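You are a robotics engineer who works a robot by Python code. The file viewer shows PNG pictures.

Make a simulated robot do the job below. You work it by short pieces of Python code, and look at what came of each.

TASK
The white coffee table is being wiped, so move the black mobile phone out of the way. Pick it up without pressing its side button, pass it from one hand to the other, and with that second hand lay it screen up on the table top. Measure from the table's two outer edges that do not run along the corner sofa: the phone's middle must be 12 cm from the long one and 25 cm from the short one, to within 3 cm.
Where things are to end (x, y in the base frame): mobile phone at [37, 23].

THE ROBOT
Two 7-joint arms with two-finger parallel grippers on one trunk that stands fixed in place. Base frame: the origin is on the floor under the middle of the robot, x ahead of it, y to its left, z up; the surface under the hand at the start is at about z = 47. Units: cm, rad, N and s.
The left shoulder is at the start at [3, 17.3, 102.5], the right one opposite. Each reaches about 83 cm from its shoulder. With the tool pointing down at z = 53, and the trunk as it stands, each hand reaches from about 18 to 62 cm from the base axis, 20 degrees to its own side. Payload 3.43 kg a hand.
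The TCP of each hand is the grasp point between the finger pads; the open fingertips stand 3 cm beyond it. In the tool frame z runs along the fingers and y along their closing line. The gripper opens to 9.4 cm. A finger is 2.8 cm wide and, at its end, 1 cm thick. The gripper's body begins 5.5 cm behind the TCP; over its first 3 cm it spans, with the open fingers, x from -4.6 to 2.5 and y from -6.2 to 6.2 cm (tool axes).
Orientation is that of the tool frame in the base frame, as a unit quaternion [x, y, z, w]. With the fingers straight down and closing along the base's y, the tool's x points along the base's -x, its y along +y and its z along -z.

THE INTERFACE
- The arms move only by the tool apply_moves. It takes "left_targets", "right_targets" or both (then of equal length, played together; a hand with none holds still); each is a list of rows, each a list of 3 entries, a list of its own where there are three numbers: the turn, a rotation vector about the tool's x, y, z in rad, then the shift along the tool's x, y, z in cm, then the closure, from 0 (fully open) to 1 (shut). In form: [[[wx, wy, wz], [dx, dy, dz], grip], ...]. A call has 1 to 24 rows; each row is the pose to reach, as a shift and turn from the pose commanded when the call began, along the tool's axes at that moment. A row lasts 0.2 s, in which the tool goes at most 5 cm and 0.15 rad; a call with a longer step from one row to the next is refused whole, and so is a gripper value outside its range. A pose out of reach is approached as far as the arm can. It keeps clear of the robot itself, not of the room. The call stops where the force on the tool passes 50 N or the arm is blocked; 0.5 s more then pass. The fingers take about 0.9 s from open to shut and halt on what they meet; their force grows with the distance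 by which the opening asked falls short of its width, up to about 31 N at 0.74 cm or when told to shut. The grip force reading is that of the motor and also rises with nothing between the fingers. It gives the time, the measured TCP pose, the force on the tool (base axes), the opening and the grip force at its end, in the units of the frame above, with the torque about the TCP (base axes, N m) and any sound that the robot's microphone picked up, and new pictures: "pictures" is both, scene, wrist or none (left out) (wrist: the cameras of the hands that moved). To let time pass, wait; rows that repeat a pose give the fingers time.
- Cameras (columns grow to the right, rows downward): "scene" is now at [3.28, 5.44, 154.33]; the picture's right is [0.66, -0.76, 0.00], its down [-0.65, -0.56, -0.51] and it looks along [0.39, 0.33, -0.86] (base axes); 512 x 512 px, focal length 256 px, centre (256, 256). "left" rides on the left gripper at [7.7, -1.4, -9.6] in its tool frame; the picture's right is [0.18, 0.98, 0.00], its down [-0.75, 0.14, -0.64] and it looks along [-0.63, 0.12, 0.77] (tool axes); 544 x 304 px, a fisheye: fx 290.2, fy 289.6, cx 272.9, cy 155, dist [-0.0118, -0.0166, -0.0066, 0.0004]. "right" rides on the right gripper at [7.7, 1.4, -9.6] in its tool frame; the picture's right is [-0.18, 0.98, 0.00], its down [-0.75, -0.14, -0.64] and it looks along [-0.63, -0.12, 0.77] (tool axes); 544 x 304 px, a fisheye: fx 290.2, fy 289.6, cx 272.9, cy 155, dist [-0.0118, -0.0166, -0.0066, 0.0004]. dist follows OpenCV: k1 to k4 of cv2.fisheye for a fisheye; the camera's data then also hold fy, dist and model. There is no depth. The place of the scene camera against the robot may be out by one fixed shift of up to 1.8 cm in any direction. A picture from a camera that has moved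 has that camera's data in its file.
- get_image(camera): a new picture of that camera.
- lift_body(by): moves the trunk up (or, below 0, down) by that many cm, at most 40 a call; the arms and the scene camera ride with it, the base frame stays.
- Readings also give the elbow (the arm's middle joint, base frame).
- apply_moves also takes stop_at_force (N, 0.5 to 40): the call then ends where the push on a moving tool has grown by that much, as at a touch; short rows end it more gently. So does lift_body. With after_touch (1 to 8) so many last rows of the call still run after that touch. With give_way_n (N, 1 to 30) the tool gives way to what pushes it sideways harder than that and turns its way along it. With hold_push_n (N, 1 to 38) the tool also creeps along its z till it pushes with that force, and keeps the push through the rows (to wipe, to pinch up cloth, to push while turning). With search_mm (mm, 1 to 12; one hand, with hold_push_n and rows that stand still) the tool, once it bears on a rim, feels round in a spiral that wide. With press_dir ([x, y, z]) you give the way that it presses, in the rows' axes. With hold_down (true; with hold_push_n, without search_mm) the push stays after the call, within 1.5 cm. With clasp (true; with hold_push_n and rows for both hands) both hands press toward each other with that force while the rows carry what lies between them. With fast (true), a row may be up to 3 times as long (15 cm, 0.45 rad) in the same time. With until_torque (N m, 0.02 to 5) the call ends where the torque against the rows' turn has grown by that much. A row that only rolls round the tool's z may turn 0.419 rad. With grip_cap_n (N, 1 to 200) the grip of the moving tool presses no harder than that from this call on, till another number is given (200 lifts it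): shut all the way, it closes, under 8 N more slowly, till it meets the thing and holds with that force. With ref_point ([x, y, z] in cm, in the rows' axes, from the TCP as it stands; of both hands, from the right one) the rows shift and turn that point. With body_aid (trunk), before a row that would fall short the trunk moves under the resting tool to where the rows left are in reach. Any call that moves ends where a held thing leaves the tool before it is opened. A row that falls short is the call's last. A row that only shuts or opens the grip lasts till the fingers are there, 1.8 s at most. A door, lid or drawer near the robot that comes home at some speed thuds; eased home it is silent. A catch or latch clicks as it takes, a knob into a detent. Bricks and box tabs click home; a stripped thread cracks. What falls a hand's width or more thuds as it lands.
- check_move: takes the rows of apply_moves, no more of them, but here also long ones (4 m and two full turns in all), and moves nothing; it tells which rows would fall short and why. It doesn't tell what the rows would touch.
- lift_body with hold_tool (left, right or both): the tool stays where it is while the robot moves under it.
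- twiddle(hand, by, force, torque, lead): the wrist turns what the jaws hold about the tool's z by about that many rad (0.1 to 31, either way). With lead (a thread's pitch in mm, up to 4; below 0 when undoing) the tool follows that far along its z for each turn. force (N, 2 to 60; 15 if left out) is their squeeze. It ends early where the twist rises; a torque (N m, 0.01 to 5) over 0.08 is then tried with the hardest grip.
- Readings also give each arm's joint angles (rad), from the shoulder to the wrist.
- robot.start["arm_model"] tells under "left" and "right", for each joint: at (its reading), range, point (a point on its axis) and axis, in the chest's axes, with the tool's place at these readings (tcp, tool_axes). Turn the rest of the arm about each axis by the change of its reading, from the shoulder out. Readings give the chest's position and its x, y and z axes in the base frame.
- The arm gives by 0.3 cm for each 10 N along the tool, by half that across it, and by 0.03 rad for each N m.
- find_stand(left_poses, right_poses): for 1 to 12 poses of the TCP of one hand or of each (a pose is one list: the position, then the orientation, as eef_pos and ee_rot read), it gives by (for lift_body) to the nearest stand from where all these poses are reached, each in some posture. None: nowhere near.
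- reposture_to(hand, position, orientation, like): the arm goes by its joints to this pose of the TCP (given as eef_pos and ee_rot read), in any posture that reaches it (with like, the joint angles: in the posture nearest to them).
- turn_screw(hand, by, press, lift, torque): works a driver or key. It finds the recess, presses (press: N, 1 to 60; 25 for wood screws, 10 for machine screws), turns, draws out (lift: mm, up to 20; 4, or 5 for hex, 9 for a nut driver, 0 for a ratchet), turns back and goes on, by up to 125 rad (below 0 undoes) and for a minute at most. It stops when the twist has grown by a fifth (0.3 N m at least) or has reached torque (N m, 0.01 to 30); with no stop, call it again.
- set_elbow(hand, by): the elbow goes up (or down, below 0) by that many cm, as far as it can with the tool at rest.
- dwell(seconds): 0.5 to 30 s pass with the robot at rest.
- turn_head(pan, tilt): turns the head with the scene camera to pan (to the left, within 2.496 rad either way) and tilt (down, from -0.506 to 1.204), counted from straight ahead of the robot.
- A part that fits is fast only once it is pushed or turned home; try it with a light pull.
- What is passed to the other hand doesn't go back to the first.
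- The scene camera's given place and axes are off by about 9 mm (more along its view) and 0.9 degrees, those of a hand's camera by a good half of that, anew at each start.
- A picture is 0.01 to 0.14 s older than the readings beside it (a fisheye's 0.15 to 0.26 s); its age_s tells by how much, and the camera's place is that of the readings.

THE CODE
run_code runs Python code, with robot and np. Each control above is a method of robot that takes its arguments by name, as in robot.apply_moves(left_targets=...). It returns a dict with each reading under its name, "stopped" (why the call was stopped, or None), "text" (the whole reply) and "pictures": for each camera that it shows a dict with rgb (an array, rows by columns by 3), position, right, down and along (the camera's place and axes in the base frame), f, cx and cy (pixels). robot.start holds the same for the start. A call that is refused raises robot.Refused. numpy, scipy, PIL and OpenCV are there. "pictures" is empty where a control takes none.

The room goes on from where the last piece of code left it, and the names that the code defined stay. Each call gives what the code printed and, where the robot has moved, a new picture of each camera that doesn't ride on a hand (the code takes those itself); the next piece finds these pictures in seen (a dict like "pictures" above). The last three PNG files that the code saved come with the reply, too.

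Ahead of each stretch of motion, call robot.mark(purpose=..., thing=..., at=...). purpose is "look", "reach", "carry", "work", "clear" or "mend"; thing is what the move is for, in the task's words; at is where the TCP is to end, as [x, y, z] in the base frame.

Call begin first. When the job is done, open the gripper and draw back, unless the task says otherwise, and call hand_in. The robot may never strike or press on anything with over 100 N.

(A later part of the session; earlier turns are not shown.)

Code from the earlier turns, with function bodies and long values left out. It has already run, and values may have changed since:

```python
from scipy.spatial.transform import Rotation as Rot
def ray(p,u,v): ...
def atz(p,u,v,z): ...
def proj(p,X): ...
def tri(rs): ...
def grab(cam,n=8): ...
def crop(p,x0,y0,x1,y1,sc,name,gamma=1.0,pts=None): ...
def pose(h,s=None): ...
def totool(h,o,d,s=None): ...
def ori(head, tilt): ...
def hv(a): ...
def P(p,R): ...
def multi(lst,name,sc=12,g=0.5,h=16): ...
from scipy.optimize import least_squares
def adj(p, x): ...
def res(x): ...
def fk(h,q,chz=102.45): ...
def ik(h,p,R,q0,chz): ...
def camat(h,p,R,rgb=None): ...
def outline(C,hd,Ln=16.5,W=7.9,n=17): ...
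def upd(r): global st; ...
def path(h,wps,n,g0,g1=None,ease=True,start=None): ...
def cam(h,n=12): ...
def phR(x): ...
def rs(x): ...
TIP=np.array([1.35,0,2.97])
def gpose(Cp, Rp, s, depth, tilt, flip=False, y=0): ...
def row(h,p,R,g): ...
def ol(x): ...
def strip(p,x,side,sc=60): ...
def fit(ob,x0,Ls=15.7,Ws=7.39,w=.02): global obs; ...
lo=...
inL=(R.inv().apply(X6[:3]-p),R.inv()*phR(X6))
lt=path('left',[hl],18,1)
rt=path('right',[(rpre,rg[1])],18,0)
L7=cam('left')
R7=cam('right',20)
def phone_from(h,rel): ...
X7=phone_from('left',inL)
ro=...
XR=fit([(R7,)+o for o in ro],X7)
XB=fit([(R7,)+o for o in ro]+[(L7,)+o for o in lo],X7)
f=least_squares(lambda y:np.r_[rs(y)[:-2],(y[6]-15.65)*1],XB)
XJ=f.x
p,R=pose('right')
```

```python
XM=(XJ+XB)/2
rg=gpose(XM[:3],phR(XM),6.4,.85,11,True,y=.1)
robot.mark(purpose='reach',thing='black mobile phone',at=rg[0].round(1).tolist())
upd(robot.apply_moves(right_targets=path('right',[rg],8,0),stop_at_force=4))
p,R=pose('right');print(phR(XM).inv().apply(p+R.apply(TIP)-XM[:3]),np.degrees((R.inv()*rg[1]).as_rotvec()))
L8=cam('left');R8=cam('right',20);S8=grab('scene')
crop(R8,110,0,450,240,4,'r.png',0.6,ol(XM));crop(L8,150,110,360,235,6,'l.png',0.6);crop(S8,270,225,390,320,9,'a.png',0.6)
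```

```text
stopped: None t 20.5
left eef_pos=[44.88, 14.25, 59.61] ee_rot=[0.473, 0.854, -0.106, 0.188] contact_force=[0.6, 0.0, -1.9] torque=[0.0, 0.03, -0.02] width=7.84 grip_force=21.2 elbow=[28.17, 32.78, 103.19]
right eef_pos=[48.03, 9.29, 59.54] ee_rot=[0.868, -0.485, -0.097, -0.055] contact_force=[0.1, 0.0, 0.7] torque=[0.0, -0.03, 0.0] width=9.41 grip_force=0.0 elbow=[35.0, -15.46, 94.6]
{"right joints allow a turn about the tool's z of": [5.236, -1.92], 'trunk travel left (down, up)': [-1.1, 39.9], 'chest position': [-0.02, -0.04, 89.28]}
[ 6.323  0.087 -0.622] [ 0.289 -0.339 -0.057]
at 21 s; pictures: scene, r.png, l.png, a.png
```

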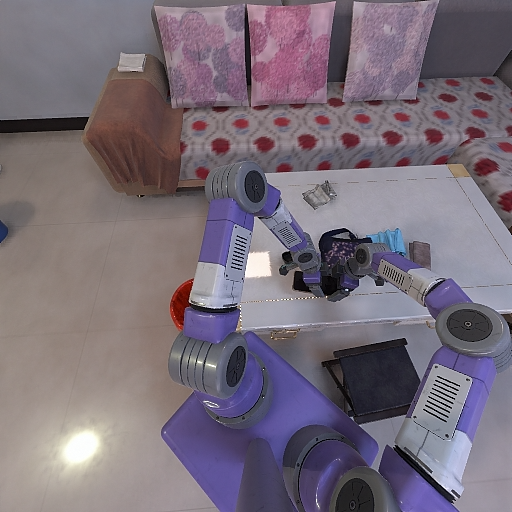

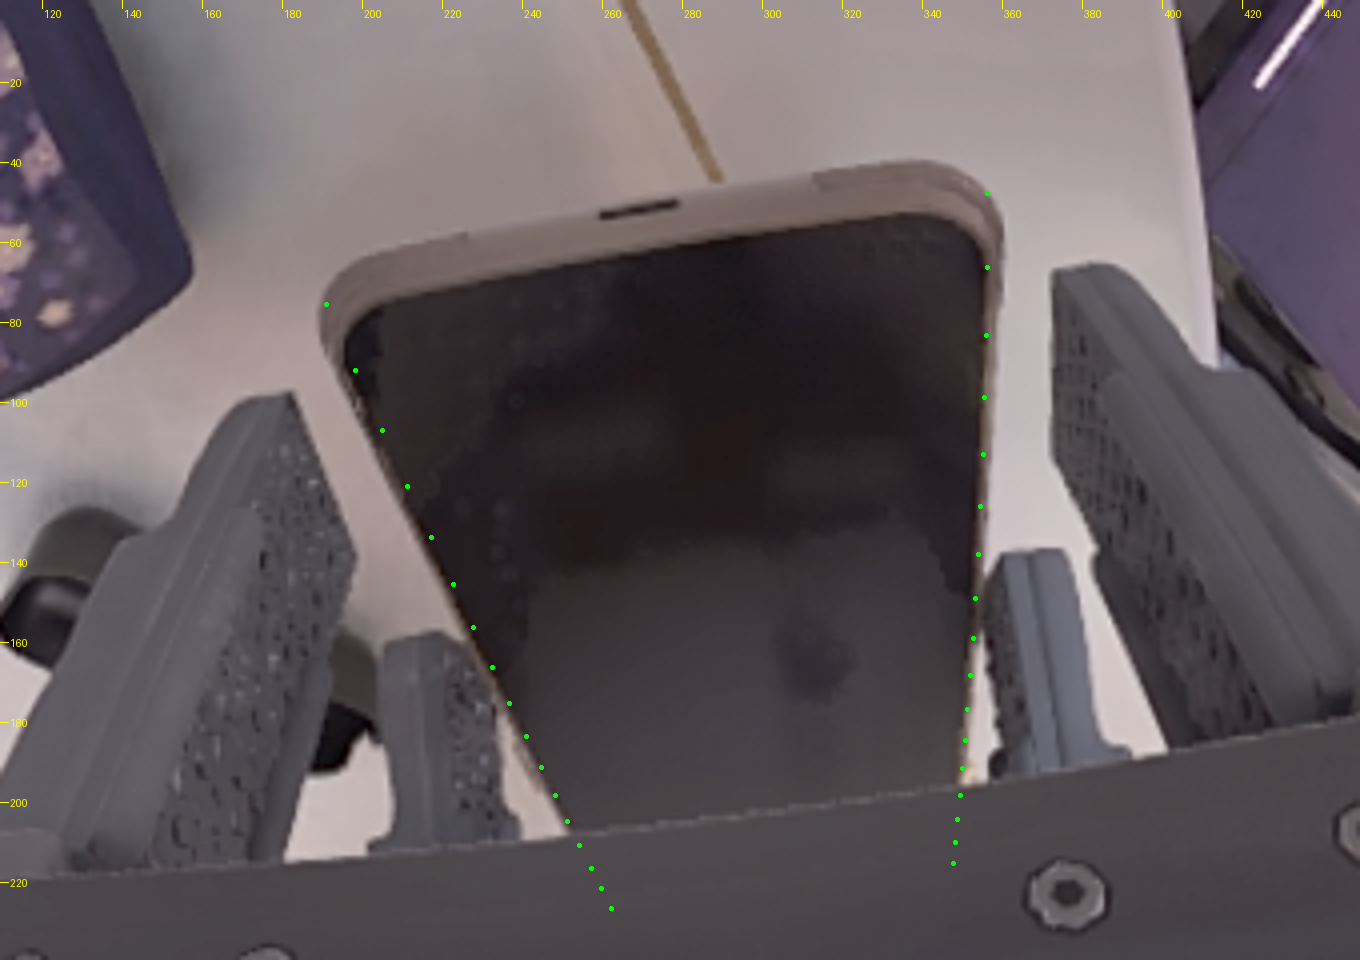

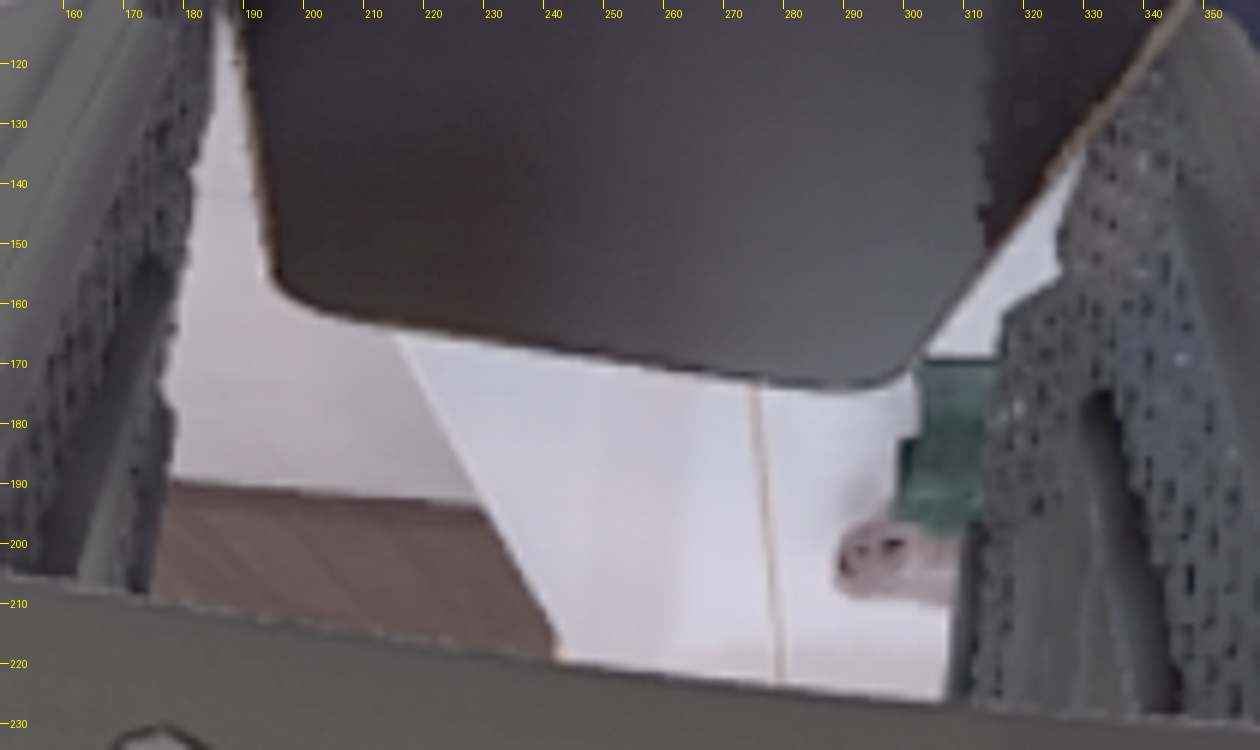

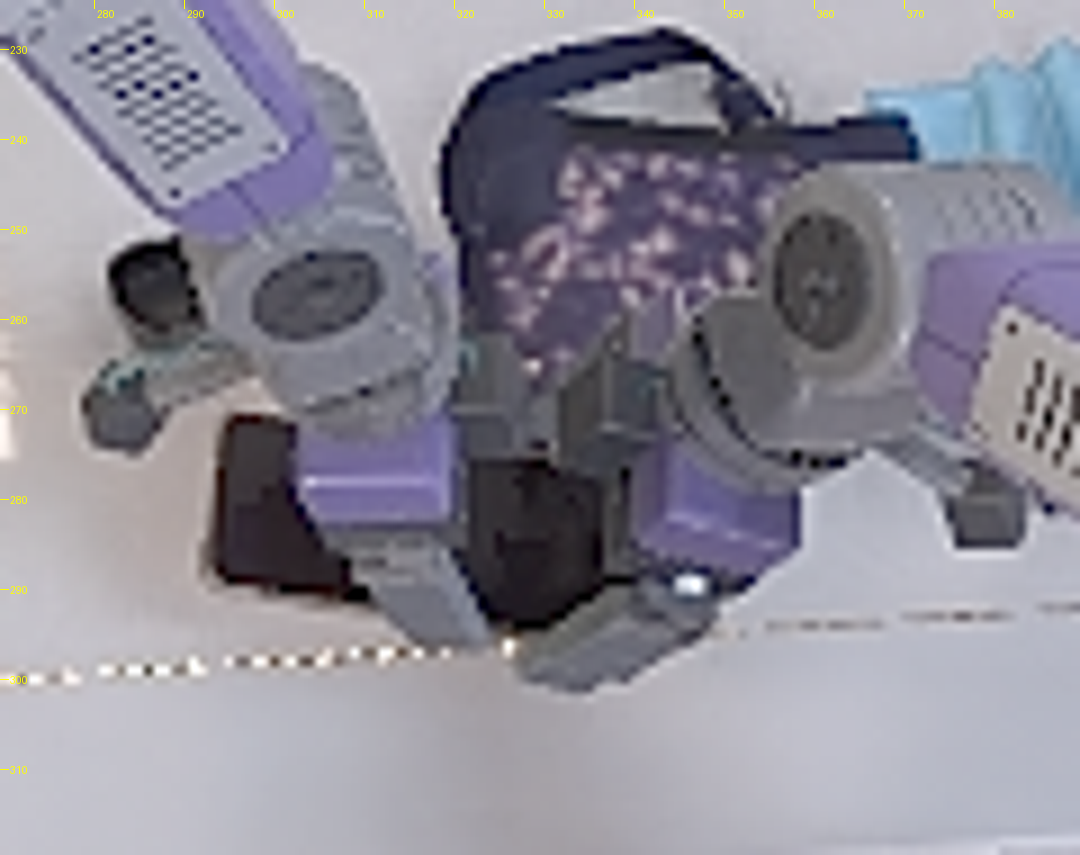

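```python
ro8=[(197,94,'L'),(222,149,'L'),(251,205,'L'),(354.5,70,'R'),(353,130,'R'),(348.5,192,'R'),(210,74,'F'),(270,62.3,'F'),(330,53,'F')]
p,R=pose('right')
for ob,W in (([(R8,)+o for o in ro8],7.24),([(R8,)+o for o in ro8],7.39),([(R8,)+o for o in ro8]+[(L8,)+o for o in lo],7.24)):
    x=fit(ob,XM,15.65,W);print(phR(x).inv().apply(p+R.apply(TIP)-x[:3]))
print([proj(L8,p+R.apply([x,y,2.96])) for x in(1.33,-1.33) for y in(4.7,-4.7)])
pl,Rl=pose('left');print([proj(R8,pl+Rl.apply([x,y,2.96])) for x in(1.33,-1.33) for y in(3.92,-3.92)])
```

```text
[ 45.066  14.091  57.262 -58.379   1.353   0.7  ] 0.0336447556515236
[ 6.321  0.001 -0.768]
[ 45.007  14.224  57.051 -58.38    1.35    0.704] 0.03432759081171122
[ 6.46  -0.015 -0.554]
[ 44.98   14.124  57.285 -58.066   2.255   0.417] 0.10537976006229109
[ 6.407  0.027 -0.688]
[array([183.939, 141.23 ]), array([316.09 , 161.688]), array([178.356, 130.105]), array([329.064, 153.906])]
[array([234.57 , 166.595]), array([354.206, 150.005]), array([221.851, 159.314]), array([360.179, 139.801])]
at 21 s; pictures: none, as the robot has not moved
```

```python
p,R=pose('right');d=R.inv().apply([0,0,-.17]).tolist()
upd(robot.apply_moves(right_targets=[[[0,0,0],d,0.08],[[0,0,0],d,1]],grip_cap_n=30))
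p,R=pose('right');print(phR(XM).inv().apply(p+R.apply(TIP)-XM[:3]))
L9=cam('left');R9=cam('right',20)
crop(R9,110,0,450,240,4,'r.png',0.6);crop(L9,100,0,440,240,4,'l.png',0.6)
```

```text
stopped: None t 21.8
left eef_pos=[44.89, 14.26, 59.63] ee_rot=[0.472, 0.855, -0.105, 0.187] contact_force=[0.5, 0.9, -1.6] torque=[-0.04, -0.03, 0.03] width=7.84 grip_force=20.6 elbow=[28.17, 32.78, 103.19]
right eef_pos=[47.94, 9.28, 59.33] ee_rot=[0.868, -0.484, -0.096, -0.058] contact_force=[-1.5, -0.3, -0.8] torque=[-0.02, 0.0, 0.02] width=7.86 grip_force=30.4 elbow=[35.16, -15.63, 94.61]
{"right joints allow a turn about the tool's z of": [5.236, -1.92], 'trunk travel left (down, up)': [-1.1, 39.9], 'chest position': [-0.02, -0.04, 89.28]}
[ 6.288  0.025 -0.834]
at 22 s; pictures: scene, r.png, l.png
```

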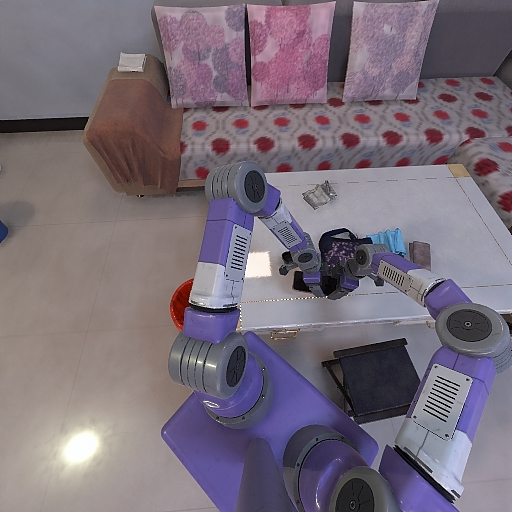

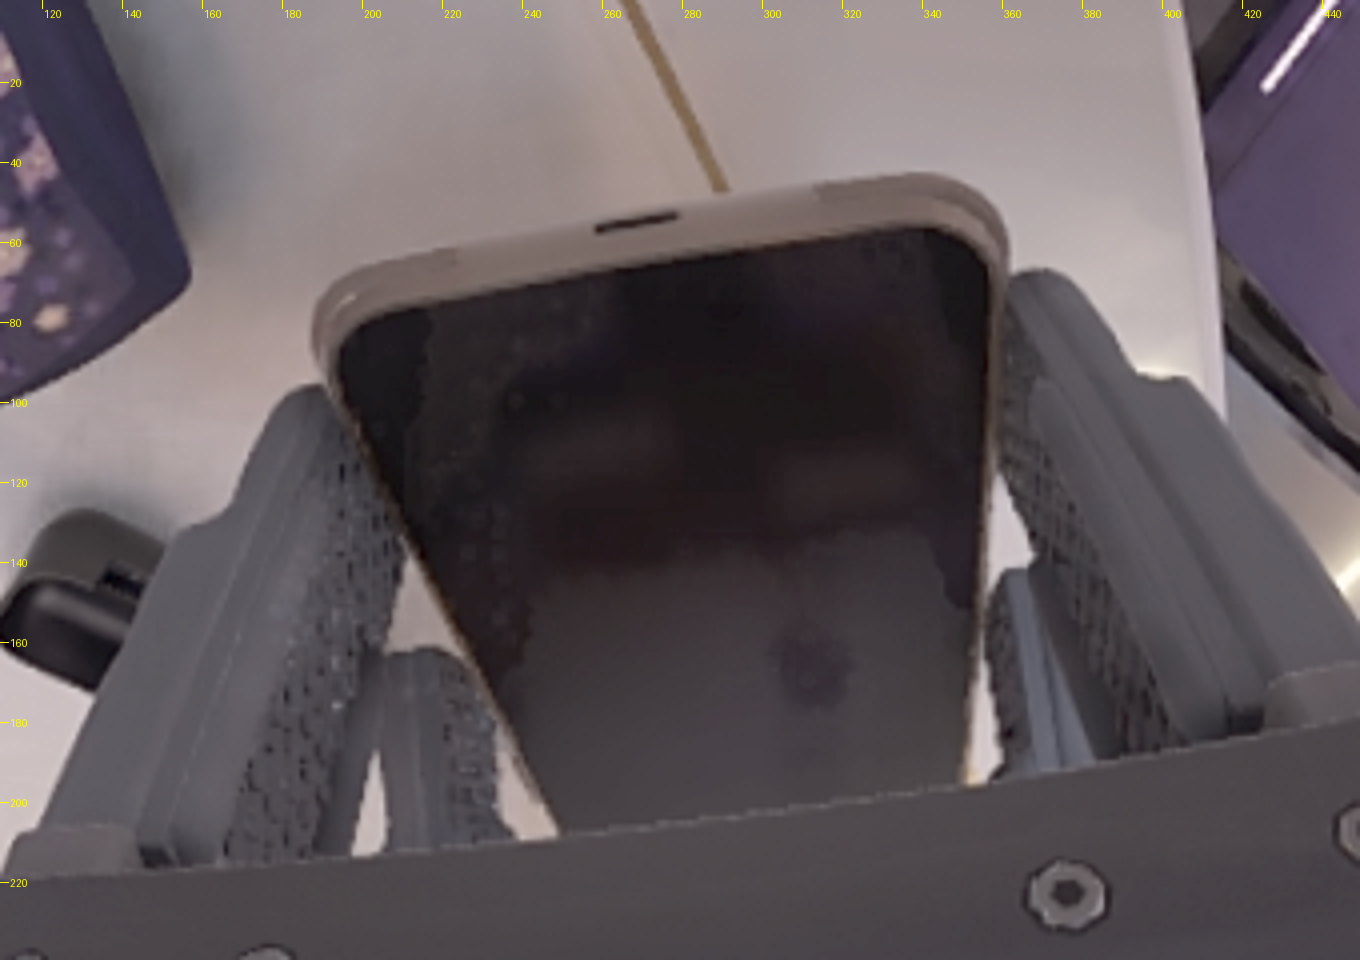

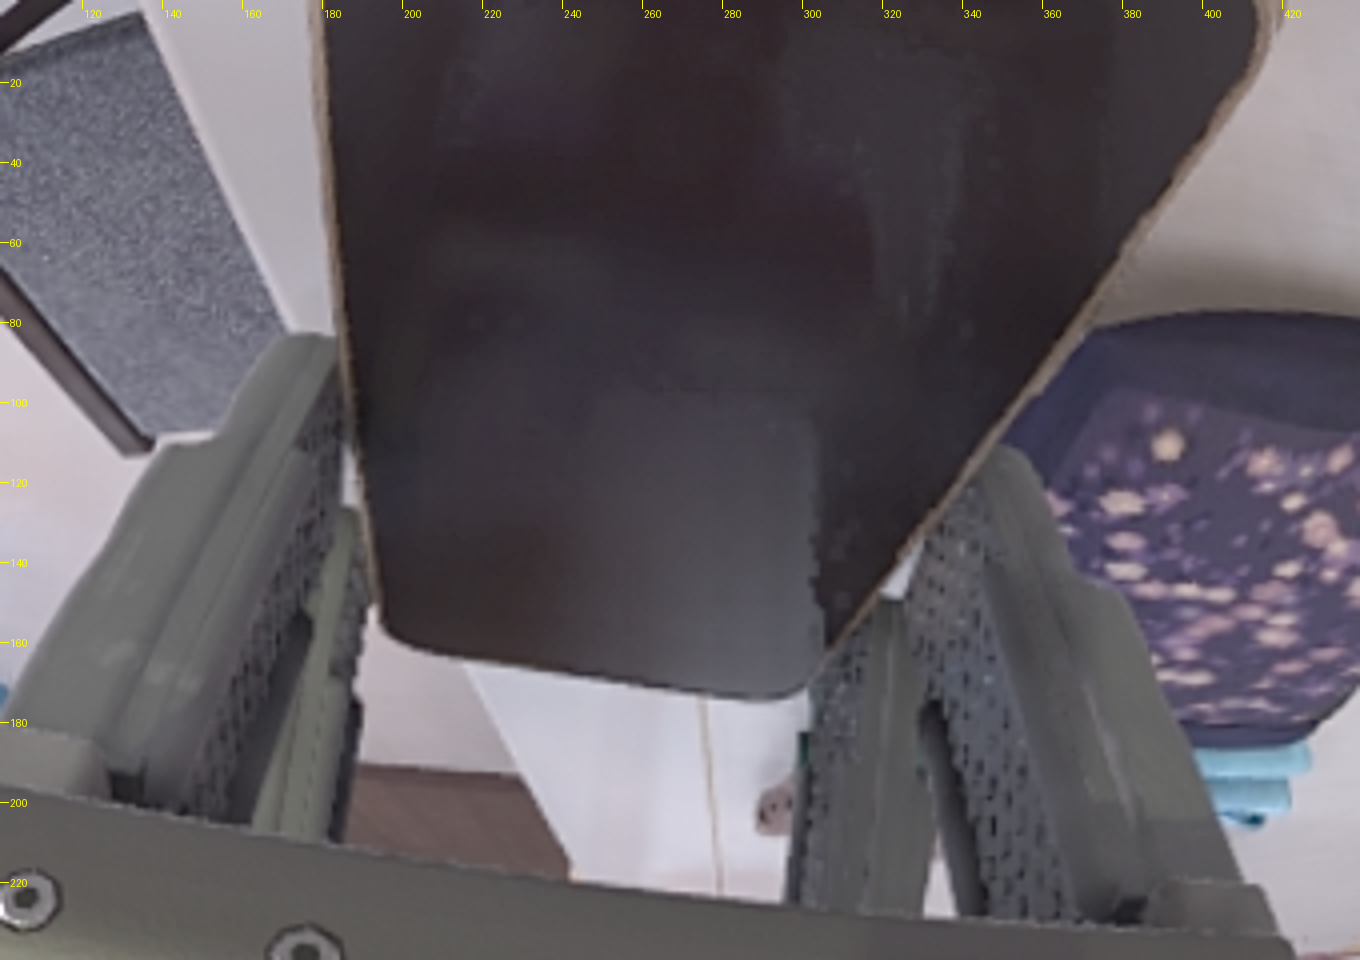

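```python
robot.mark(purpose='clear',thing='black mobile phone',at=[38,46,68])
upd(robot.apply_moves(left_targets=[[[0,0,0],[0,0,0],0]]))
L10=cam('left');R10=cam('right',20)
crop(R10,110,0,450,240,4,'r.png',0.6);crop(L10,100,0,440,240,4,'l.png',0.6)
```

```text
stopped: None t 22.6
left eef_pos=[44.81, 13.96, 59.62] ee_rot=[0.472, 0.855, -0.105, 0.187] contact_force=[-0.2, -0.2, -0.1] torque=[0.0, 0.02, 0.02] width=9.36 grip_force=0.0 elbow=[28.05, 32.85, 103.04]
right eef_pos=[47.95, 9.27, 59.28] ee_rot=[0.868, -0.484, -0.095, -0.057] contact_force=[-0.2, -0.4, 1.0] torque=[-0.12, -0.06, -0.01] width=7.86 grip_force=31.5 elbow=[35.01, -15.32, 94.44]
{"left joints allow a turn about the tool's z of": [2.967, -5.585], 'trunk travel left (down, up)': [-1.1, 39.9], 'chest position': [-0.02, -0.04, 89.28]}
at 23 s; pictures: scene, r.png, l.png
```

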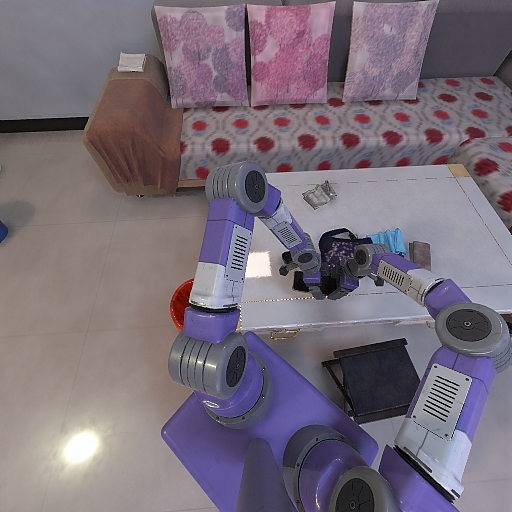

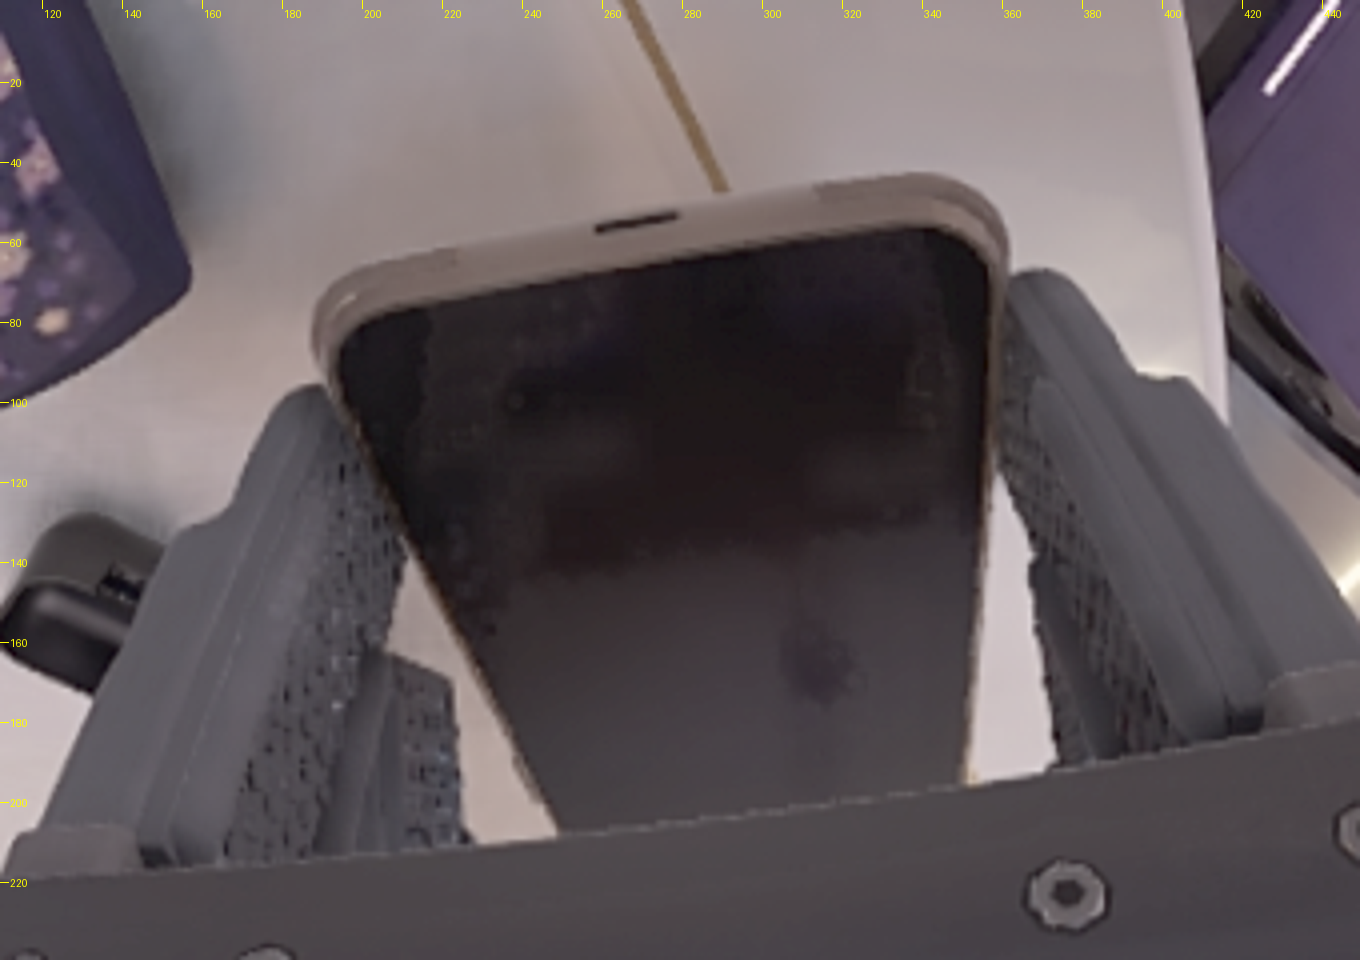

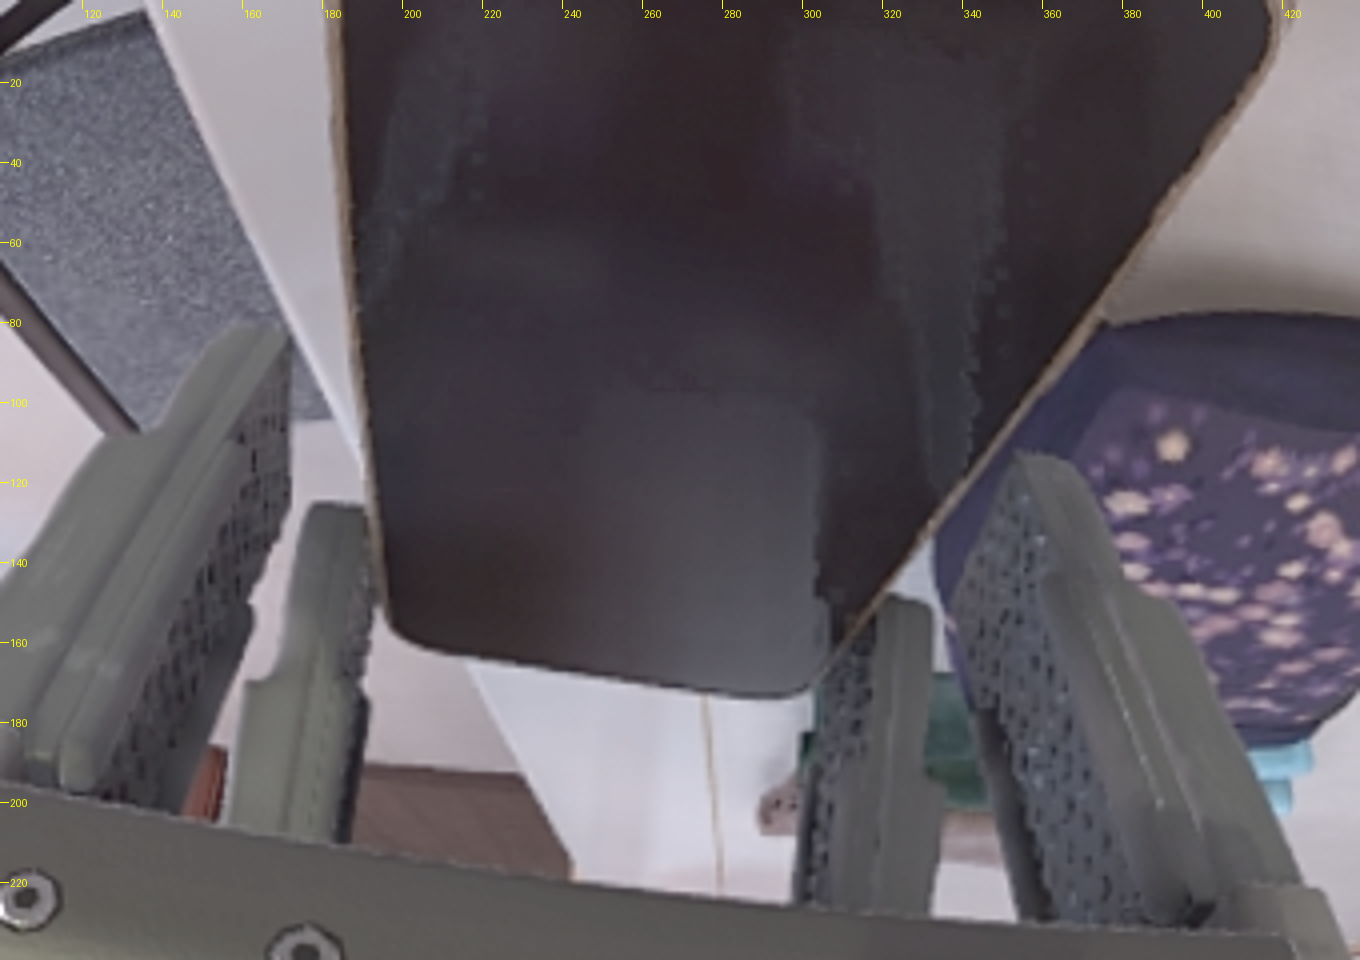

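```python
p,R=pose('right')
Xh=XM.copy();Xh[2]-=.06;Xh[4]=1.7
inR=(R.inv().apply(Xh[:3]-p),R.inv()*phR(Xh))
Cg=np.array([37.2,23,47.75]);Rg=Rot.from_euler('z',-45,degrees=True)
pR=Rg*inR[1].inv();pp=Cg-pR.apply(inR[0]);print(pp)
pl,Rl=pose('left')
lt=path('left',[(pl+Rl.apply([0,0,-4.5]),Rl),([35,42,67],ori(-55,12))],15,0);lt+=[lt[-1]]*5
rt=[[[0,0,0],[0,0,0],1]]*5+path('right',[(pp+[0,0,1.5],pR)],15,1)
c=robot.check_move(left_targets=lt,right_targets=rt)['text'];print(c)
if c.startswith('every'):
    robot.mark(purpose='carry',thing='black mobile phone',at=pp.round(1).tolist())
    upd(robot.apply_moves(left_targets=lt,right_targets=rt))
    L11=cam('left');R11=cam('right');X11=phone_from('right',inR);print(X11)
    crop(R11,110,0,450,240,4,'r.png',0.6,ol(X11));crop(L11,110,0,450,240,4,'l.png',0.8,ol(X11))
```

```text
[41.138 19.095 50.054]
every row is in reach
stopped: None t 27.0
left eef_pos=[35.39, 42.07, 66.51] ee_rot=[0.463, 0.88, -0.052, 0.093] contact_force=[0.5, 0.6, 0.2] torque=[0.04, -0.01, -0.01] width=9.36 grip_force=0.1 elbow=[11.03, 43.42, 106.87]
right eef_pos=[41.33, 18.96, 51.52] ee_rot=[0.92, -0.381, -0.088, -0.036] contact_force=[0.5, 0.0, -0.2] torque=[-0.1, -0.08, -0.04] width=7.86 grip_force=31.0 elbow=[33.51, -6.22, 88.53]
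{"left joints allow a turn about the tool's z of": [2.094, -5.585], "right joints allow a turn about the tool's z of": [5.236, -1.745], 'trunk travel left (down, up)': [-1.1, 39.9], 'chest position': [-0.02, -0.03, 89.33]}
[ 37.397  22.864  49.206 -45.059  -0.108  -0.071  15.7     7.39 ]
at 27 s; pictures: scene, r.png, l.png
```

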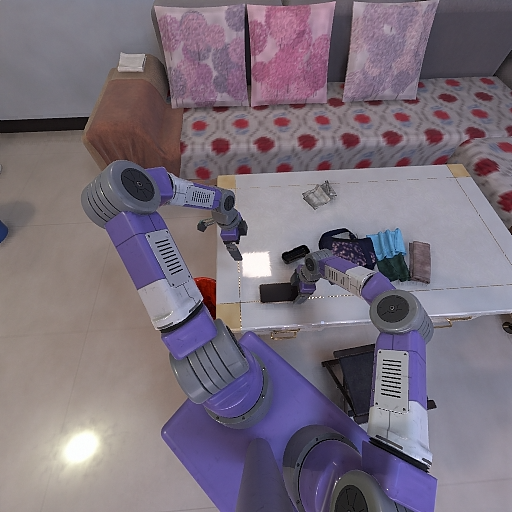

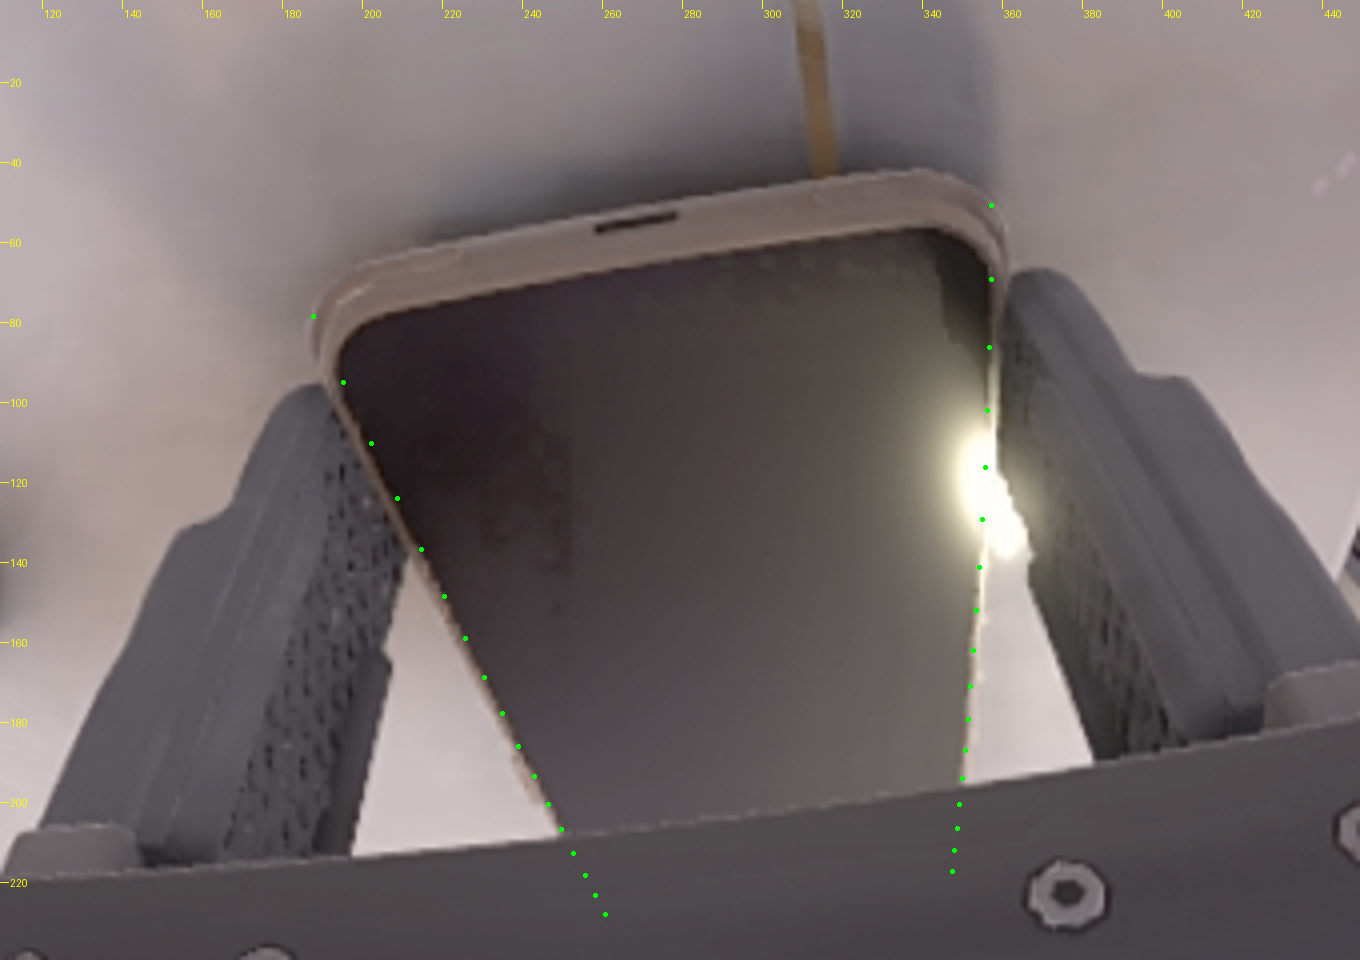

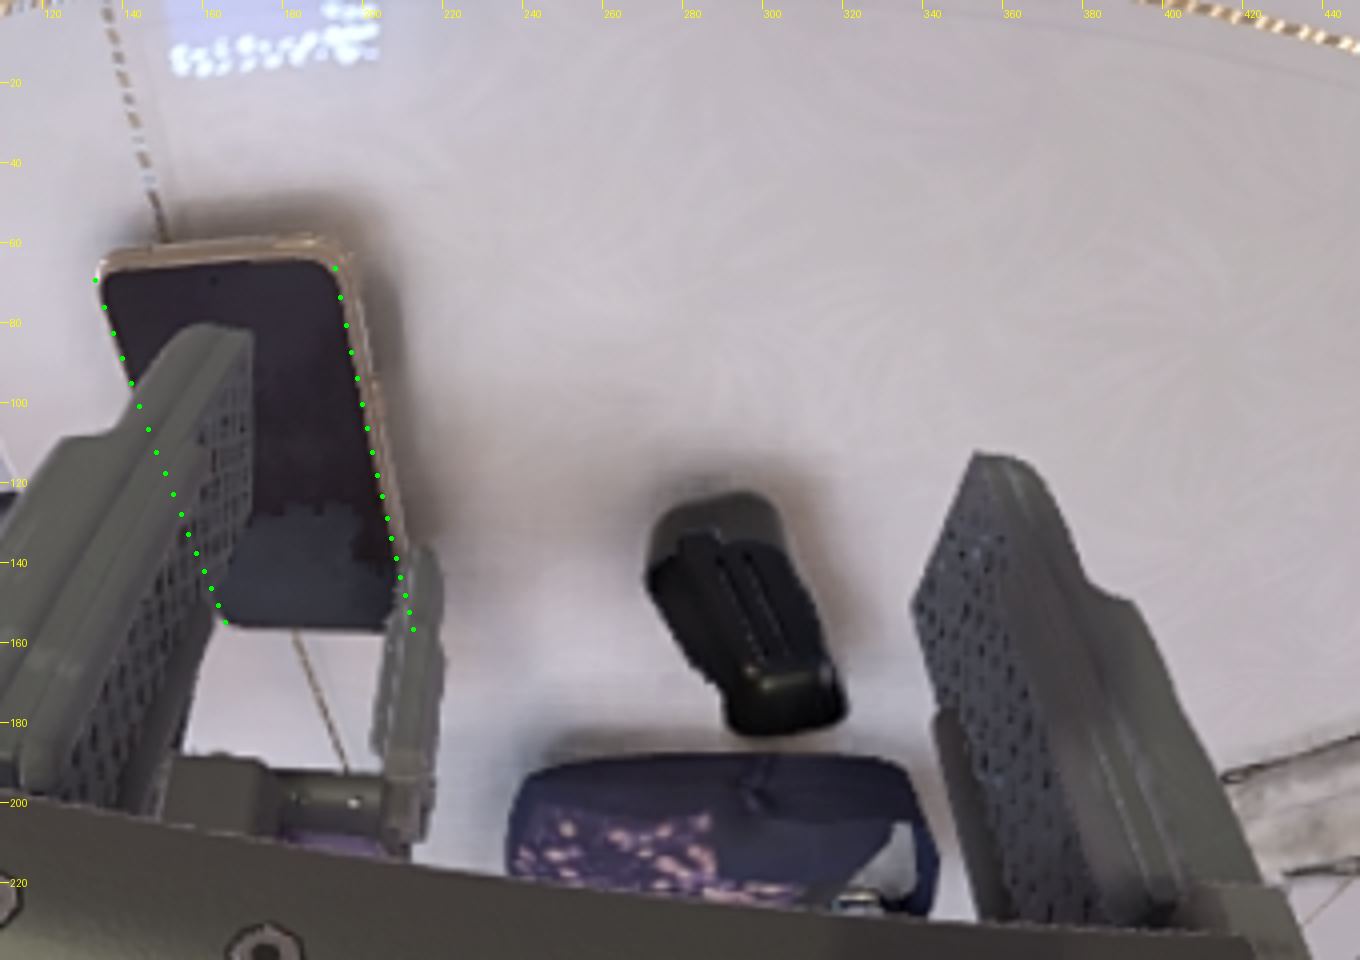

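```python
p,R=pose('right')
upd(robot.apply_moves(right_targets=path('right',[(p+[-.15,.1,-2.1],R)],14,1,ease=False),stop_at_force=3))
print(phone_from('right',inR))
L12=cam('left');R12=cam('right')
crop(R12,110,0,450,240,4,'r.png',0.6);crop(L12,110,30,250,190,6,'l.png',0.8)
```

```text
stopped: stopped in row 12 (right hand): the force on the tool changed by as much as was asked; the commanded pose now lies on the row's line, as far along as the tool got t 29.9
left eef_pos=[35.39, 42.07, 66.5] ee_rot=[0.463, 0.88, -0.052, 0.093] contact_force=[-0.3, -0.1, -0.2] torque=[-0.01, 0.01, -0.02] width=9.36 grip_force=0.1 elbow=[11.03, 43.42, 106.87]
right eef_pos=[41.05, 19.26, 50.24] ee_rot=[0.918, -0.383, -0.093, -0.039] contact_force=[0.3, 0.0, 0.7] torque=[0.15, 0.04, 0.02] width=7.86 grip_force=31.2 elbow=[33.37, -5.79, 87.66]
{"right joints allow a turn about the tool's z of": [5.236, -1.745], 'trunk travel left (down, up)': [-1.1, 39.9], 'chest position': [-0.03, -0.04, 89.33]}
[ 37.121  23.206  47.991 -45.367   0.562  -0.004  15.7     7.39 ]
at 30 s; pictures: scene, r.png, l.png
```

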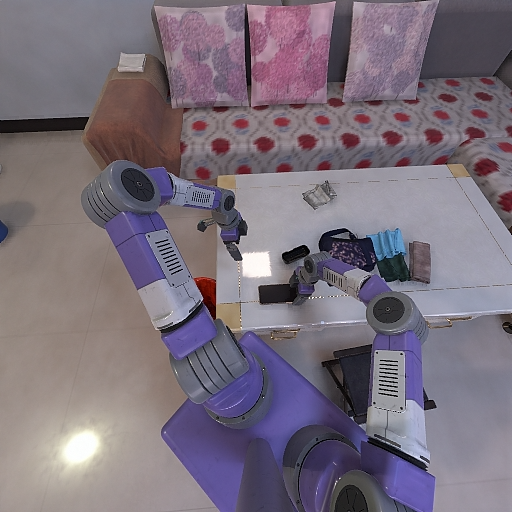

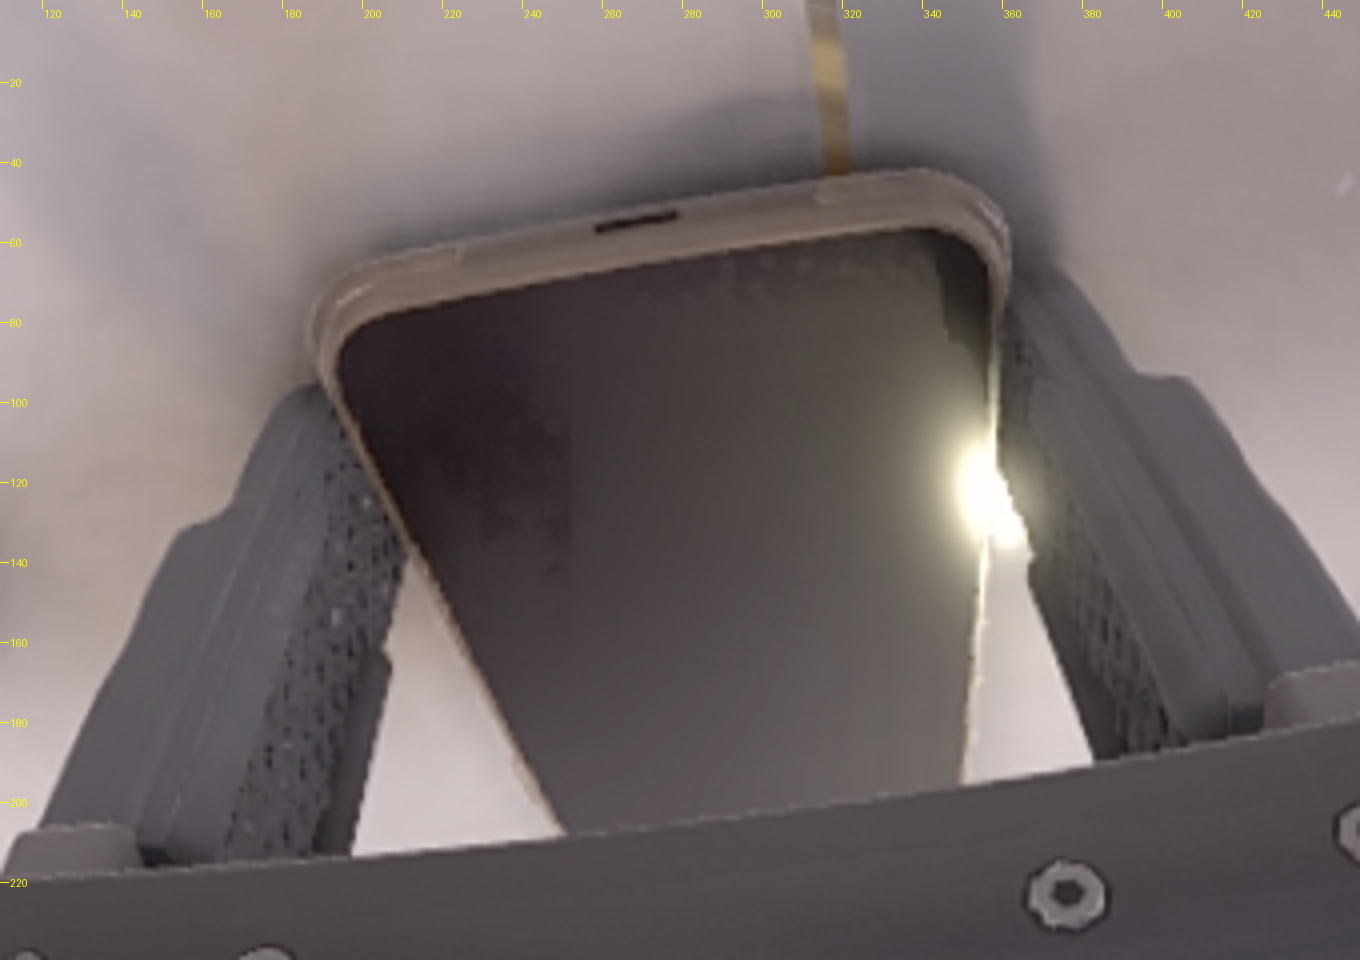

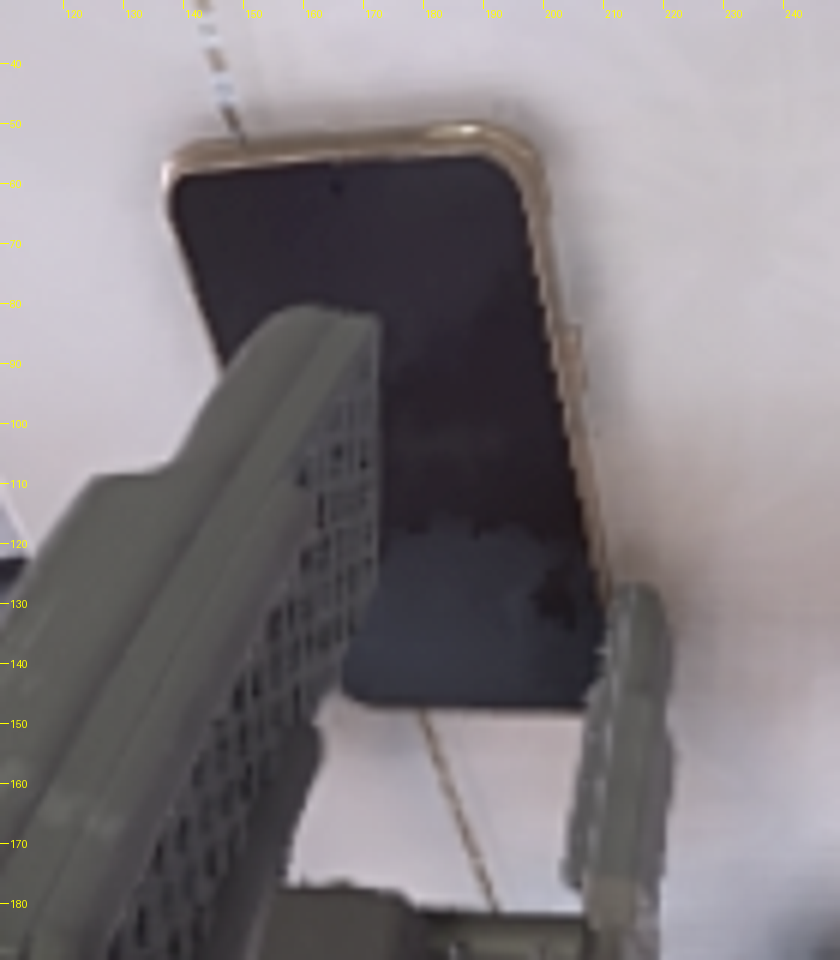

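```python
p,R=pose('right')
robot.mark(purpose='clear',thing='black mobile phone',at=[47,4,65])
rows=[[[0,0,0],[0,0,0],0]]+path('right',[(p+[.3,-.3,4],R),([47,4,65],ori(125,10))],11,0)
upd(robot.apply_moves(right_targets=rows))
L13=cam('left');R13=cam('right');S13=grab('scene')
Xg=np.array([37.12,23.2,47.85,-45.3,0,0,15.65,7.3])
crop(R13,0,0,544,304,2,'r.png',0.7,ol(Xg));crop(L13,0,0,544,304,2,'l.png',0.8,ol(Xg));crop(S13,205,165,445,345,5,'a.png',0.9)
```

```text
stopped: None t 33.1
left eef_pos=[35.39, 42.07, 66.5] ee_rot=[0.463, 0.88, -0.052, 0.093] contact_force=[0.3, -0.6, 0.3] torque=[0.01, -0.01, -0.02] width=9.36 grip_force=0.1 elbow=[11.03, 43.42, 106.87]
right eef_pos=[47.03, 3.93, 65.05] ee_rot=[0.885, -0.459, -0.075, -0.037] contact_force=[-0.5, 0.1, -0.9] torque=[-0.03, 0.01, 0.0] width=9.39 grip_force=0.1 elbow=[33.4, -19.4, 100.48]
{"right joints allow a turn about the tool's z of": [5.411, -1.92], 'trunk travel left (down, up)': [-1.1, 39.9], 'chest position': [-0.03, -0.03, 89.33]}
at 33 s; pictures: scene, r.png, l.png, a.png
```

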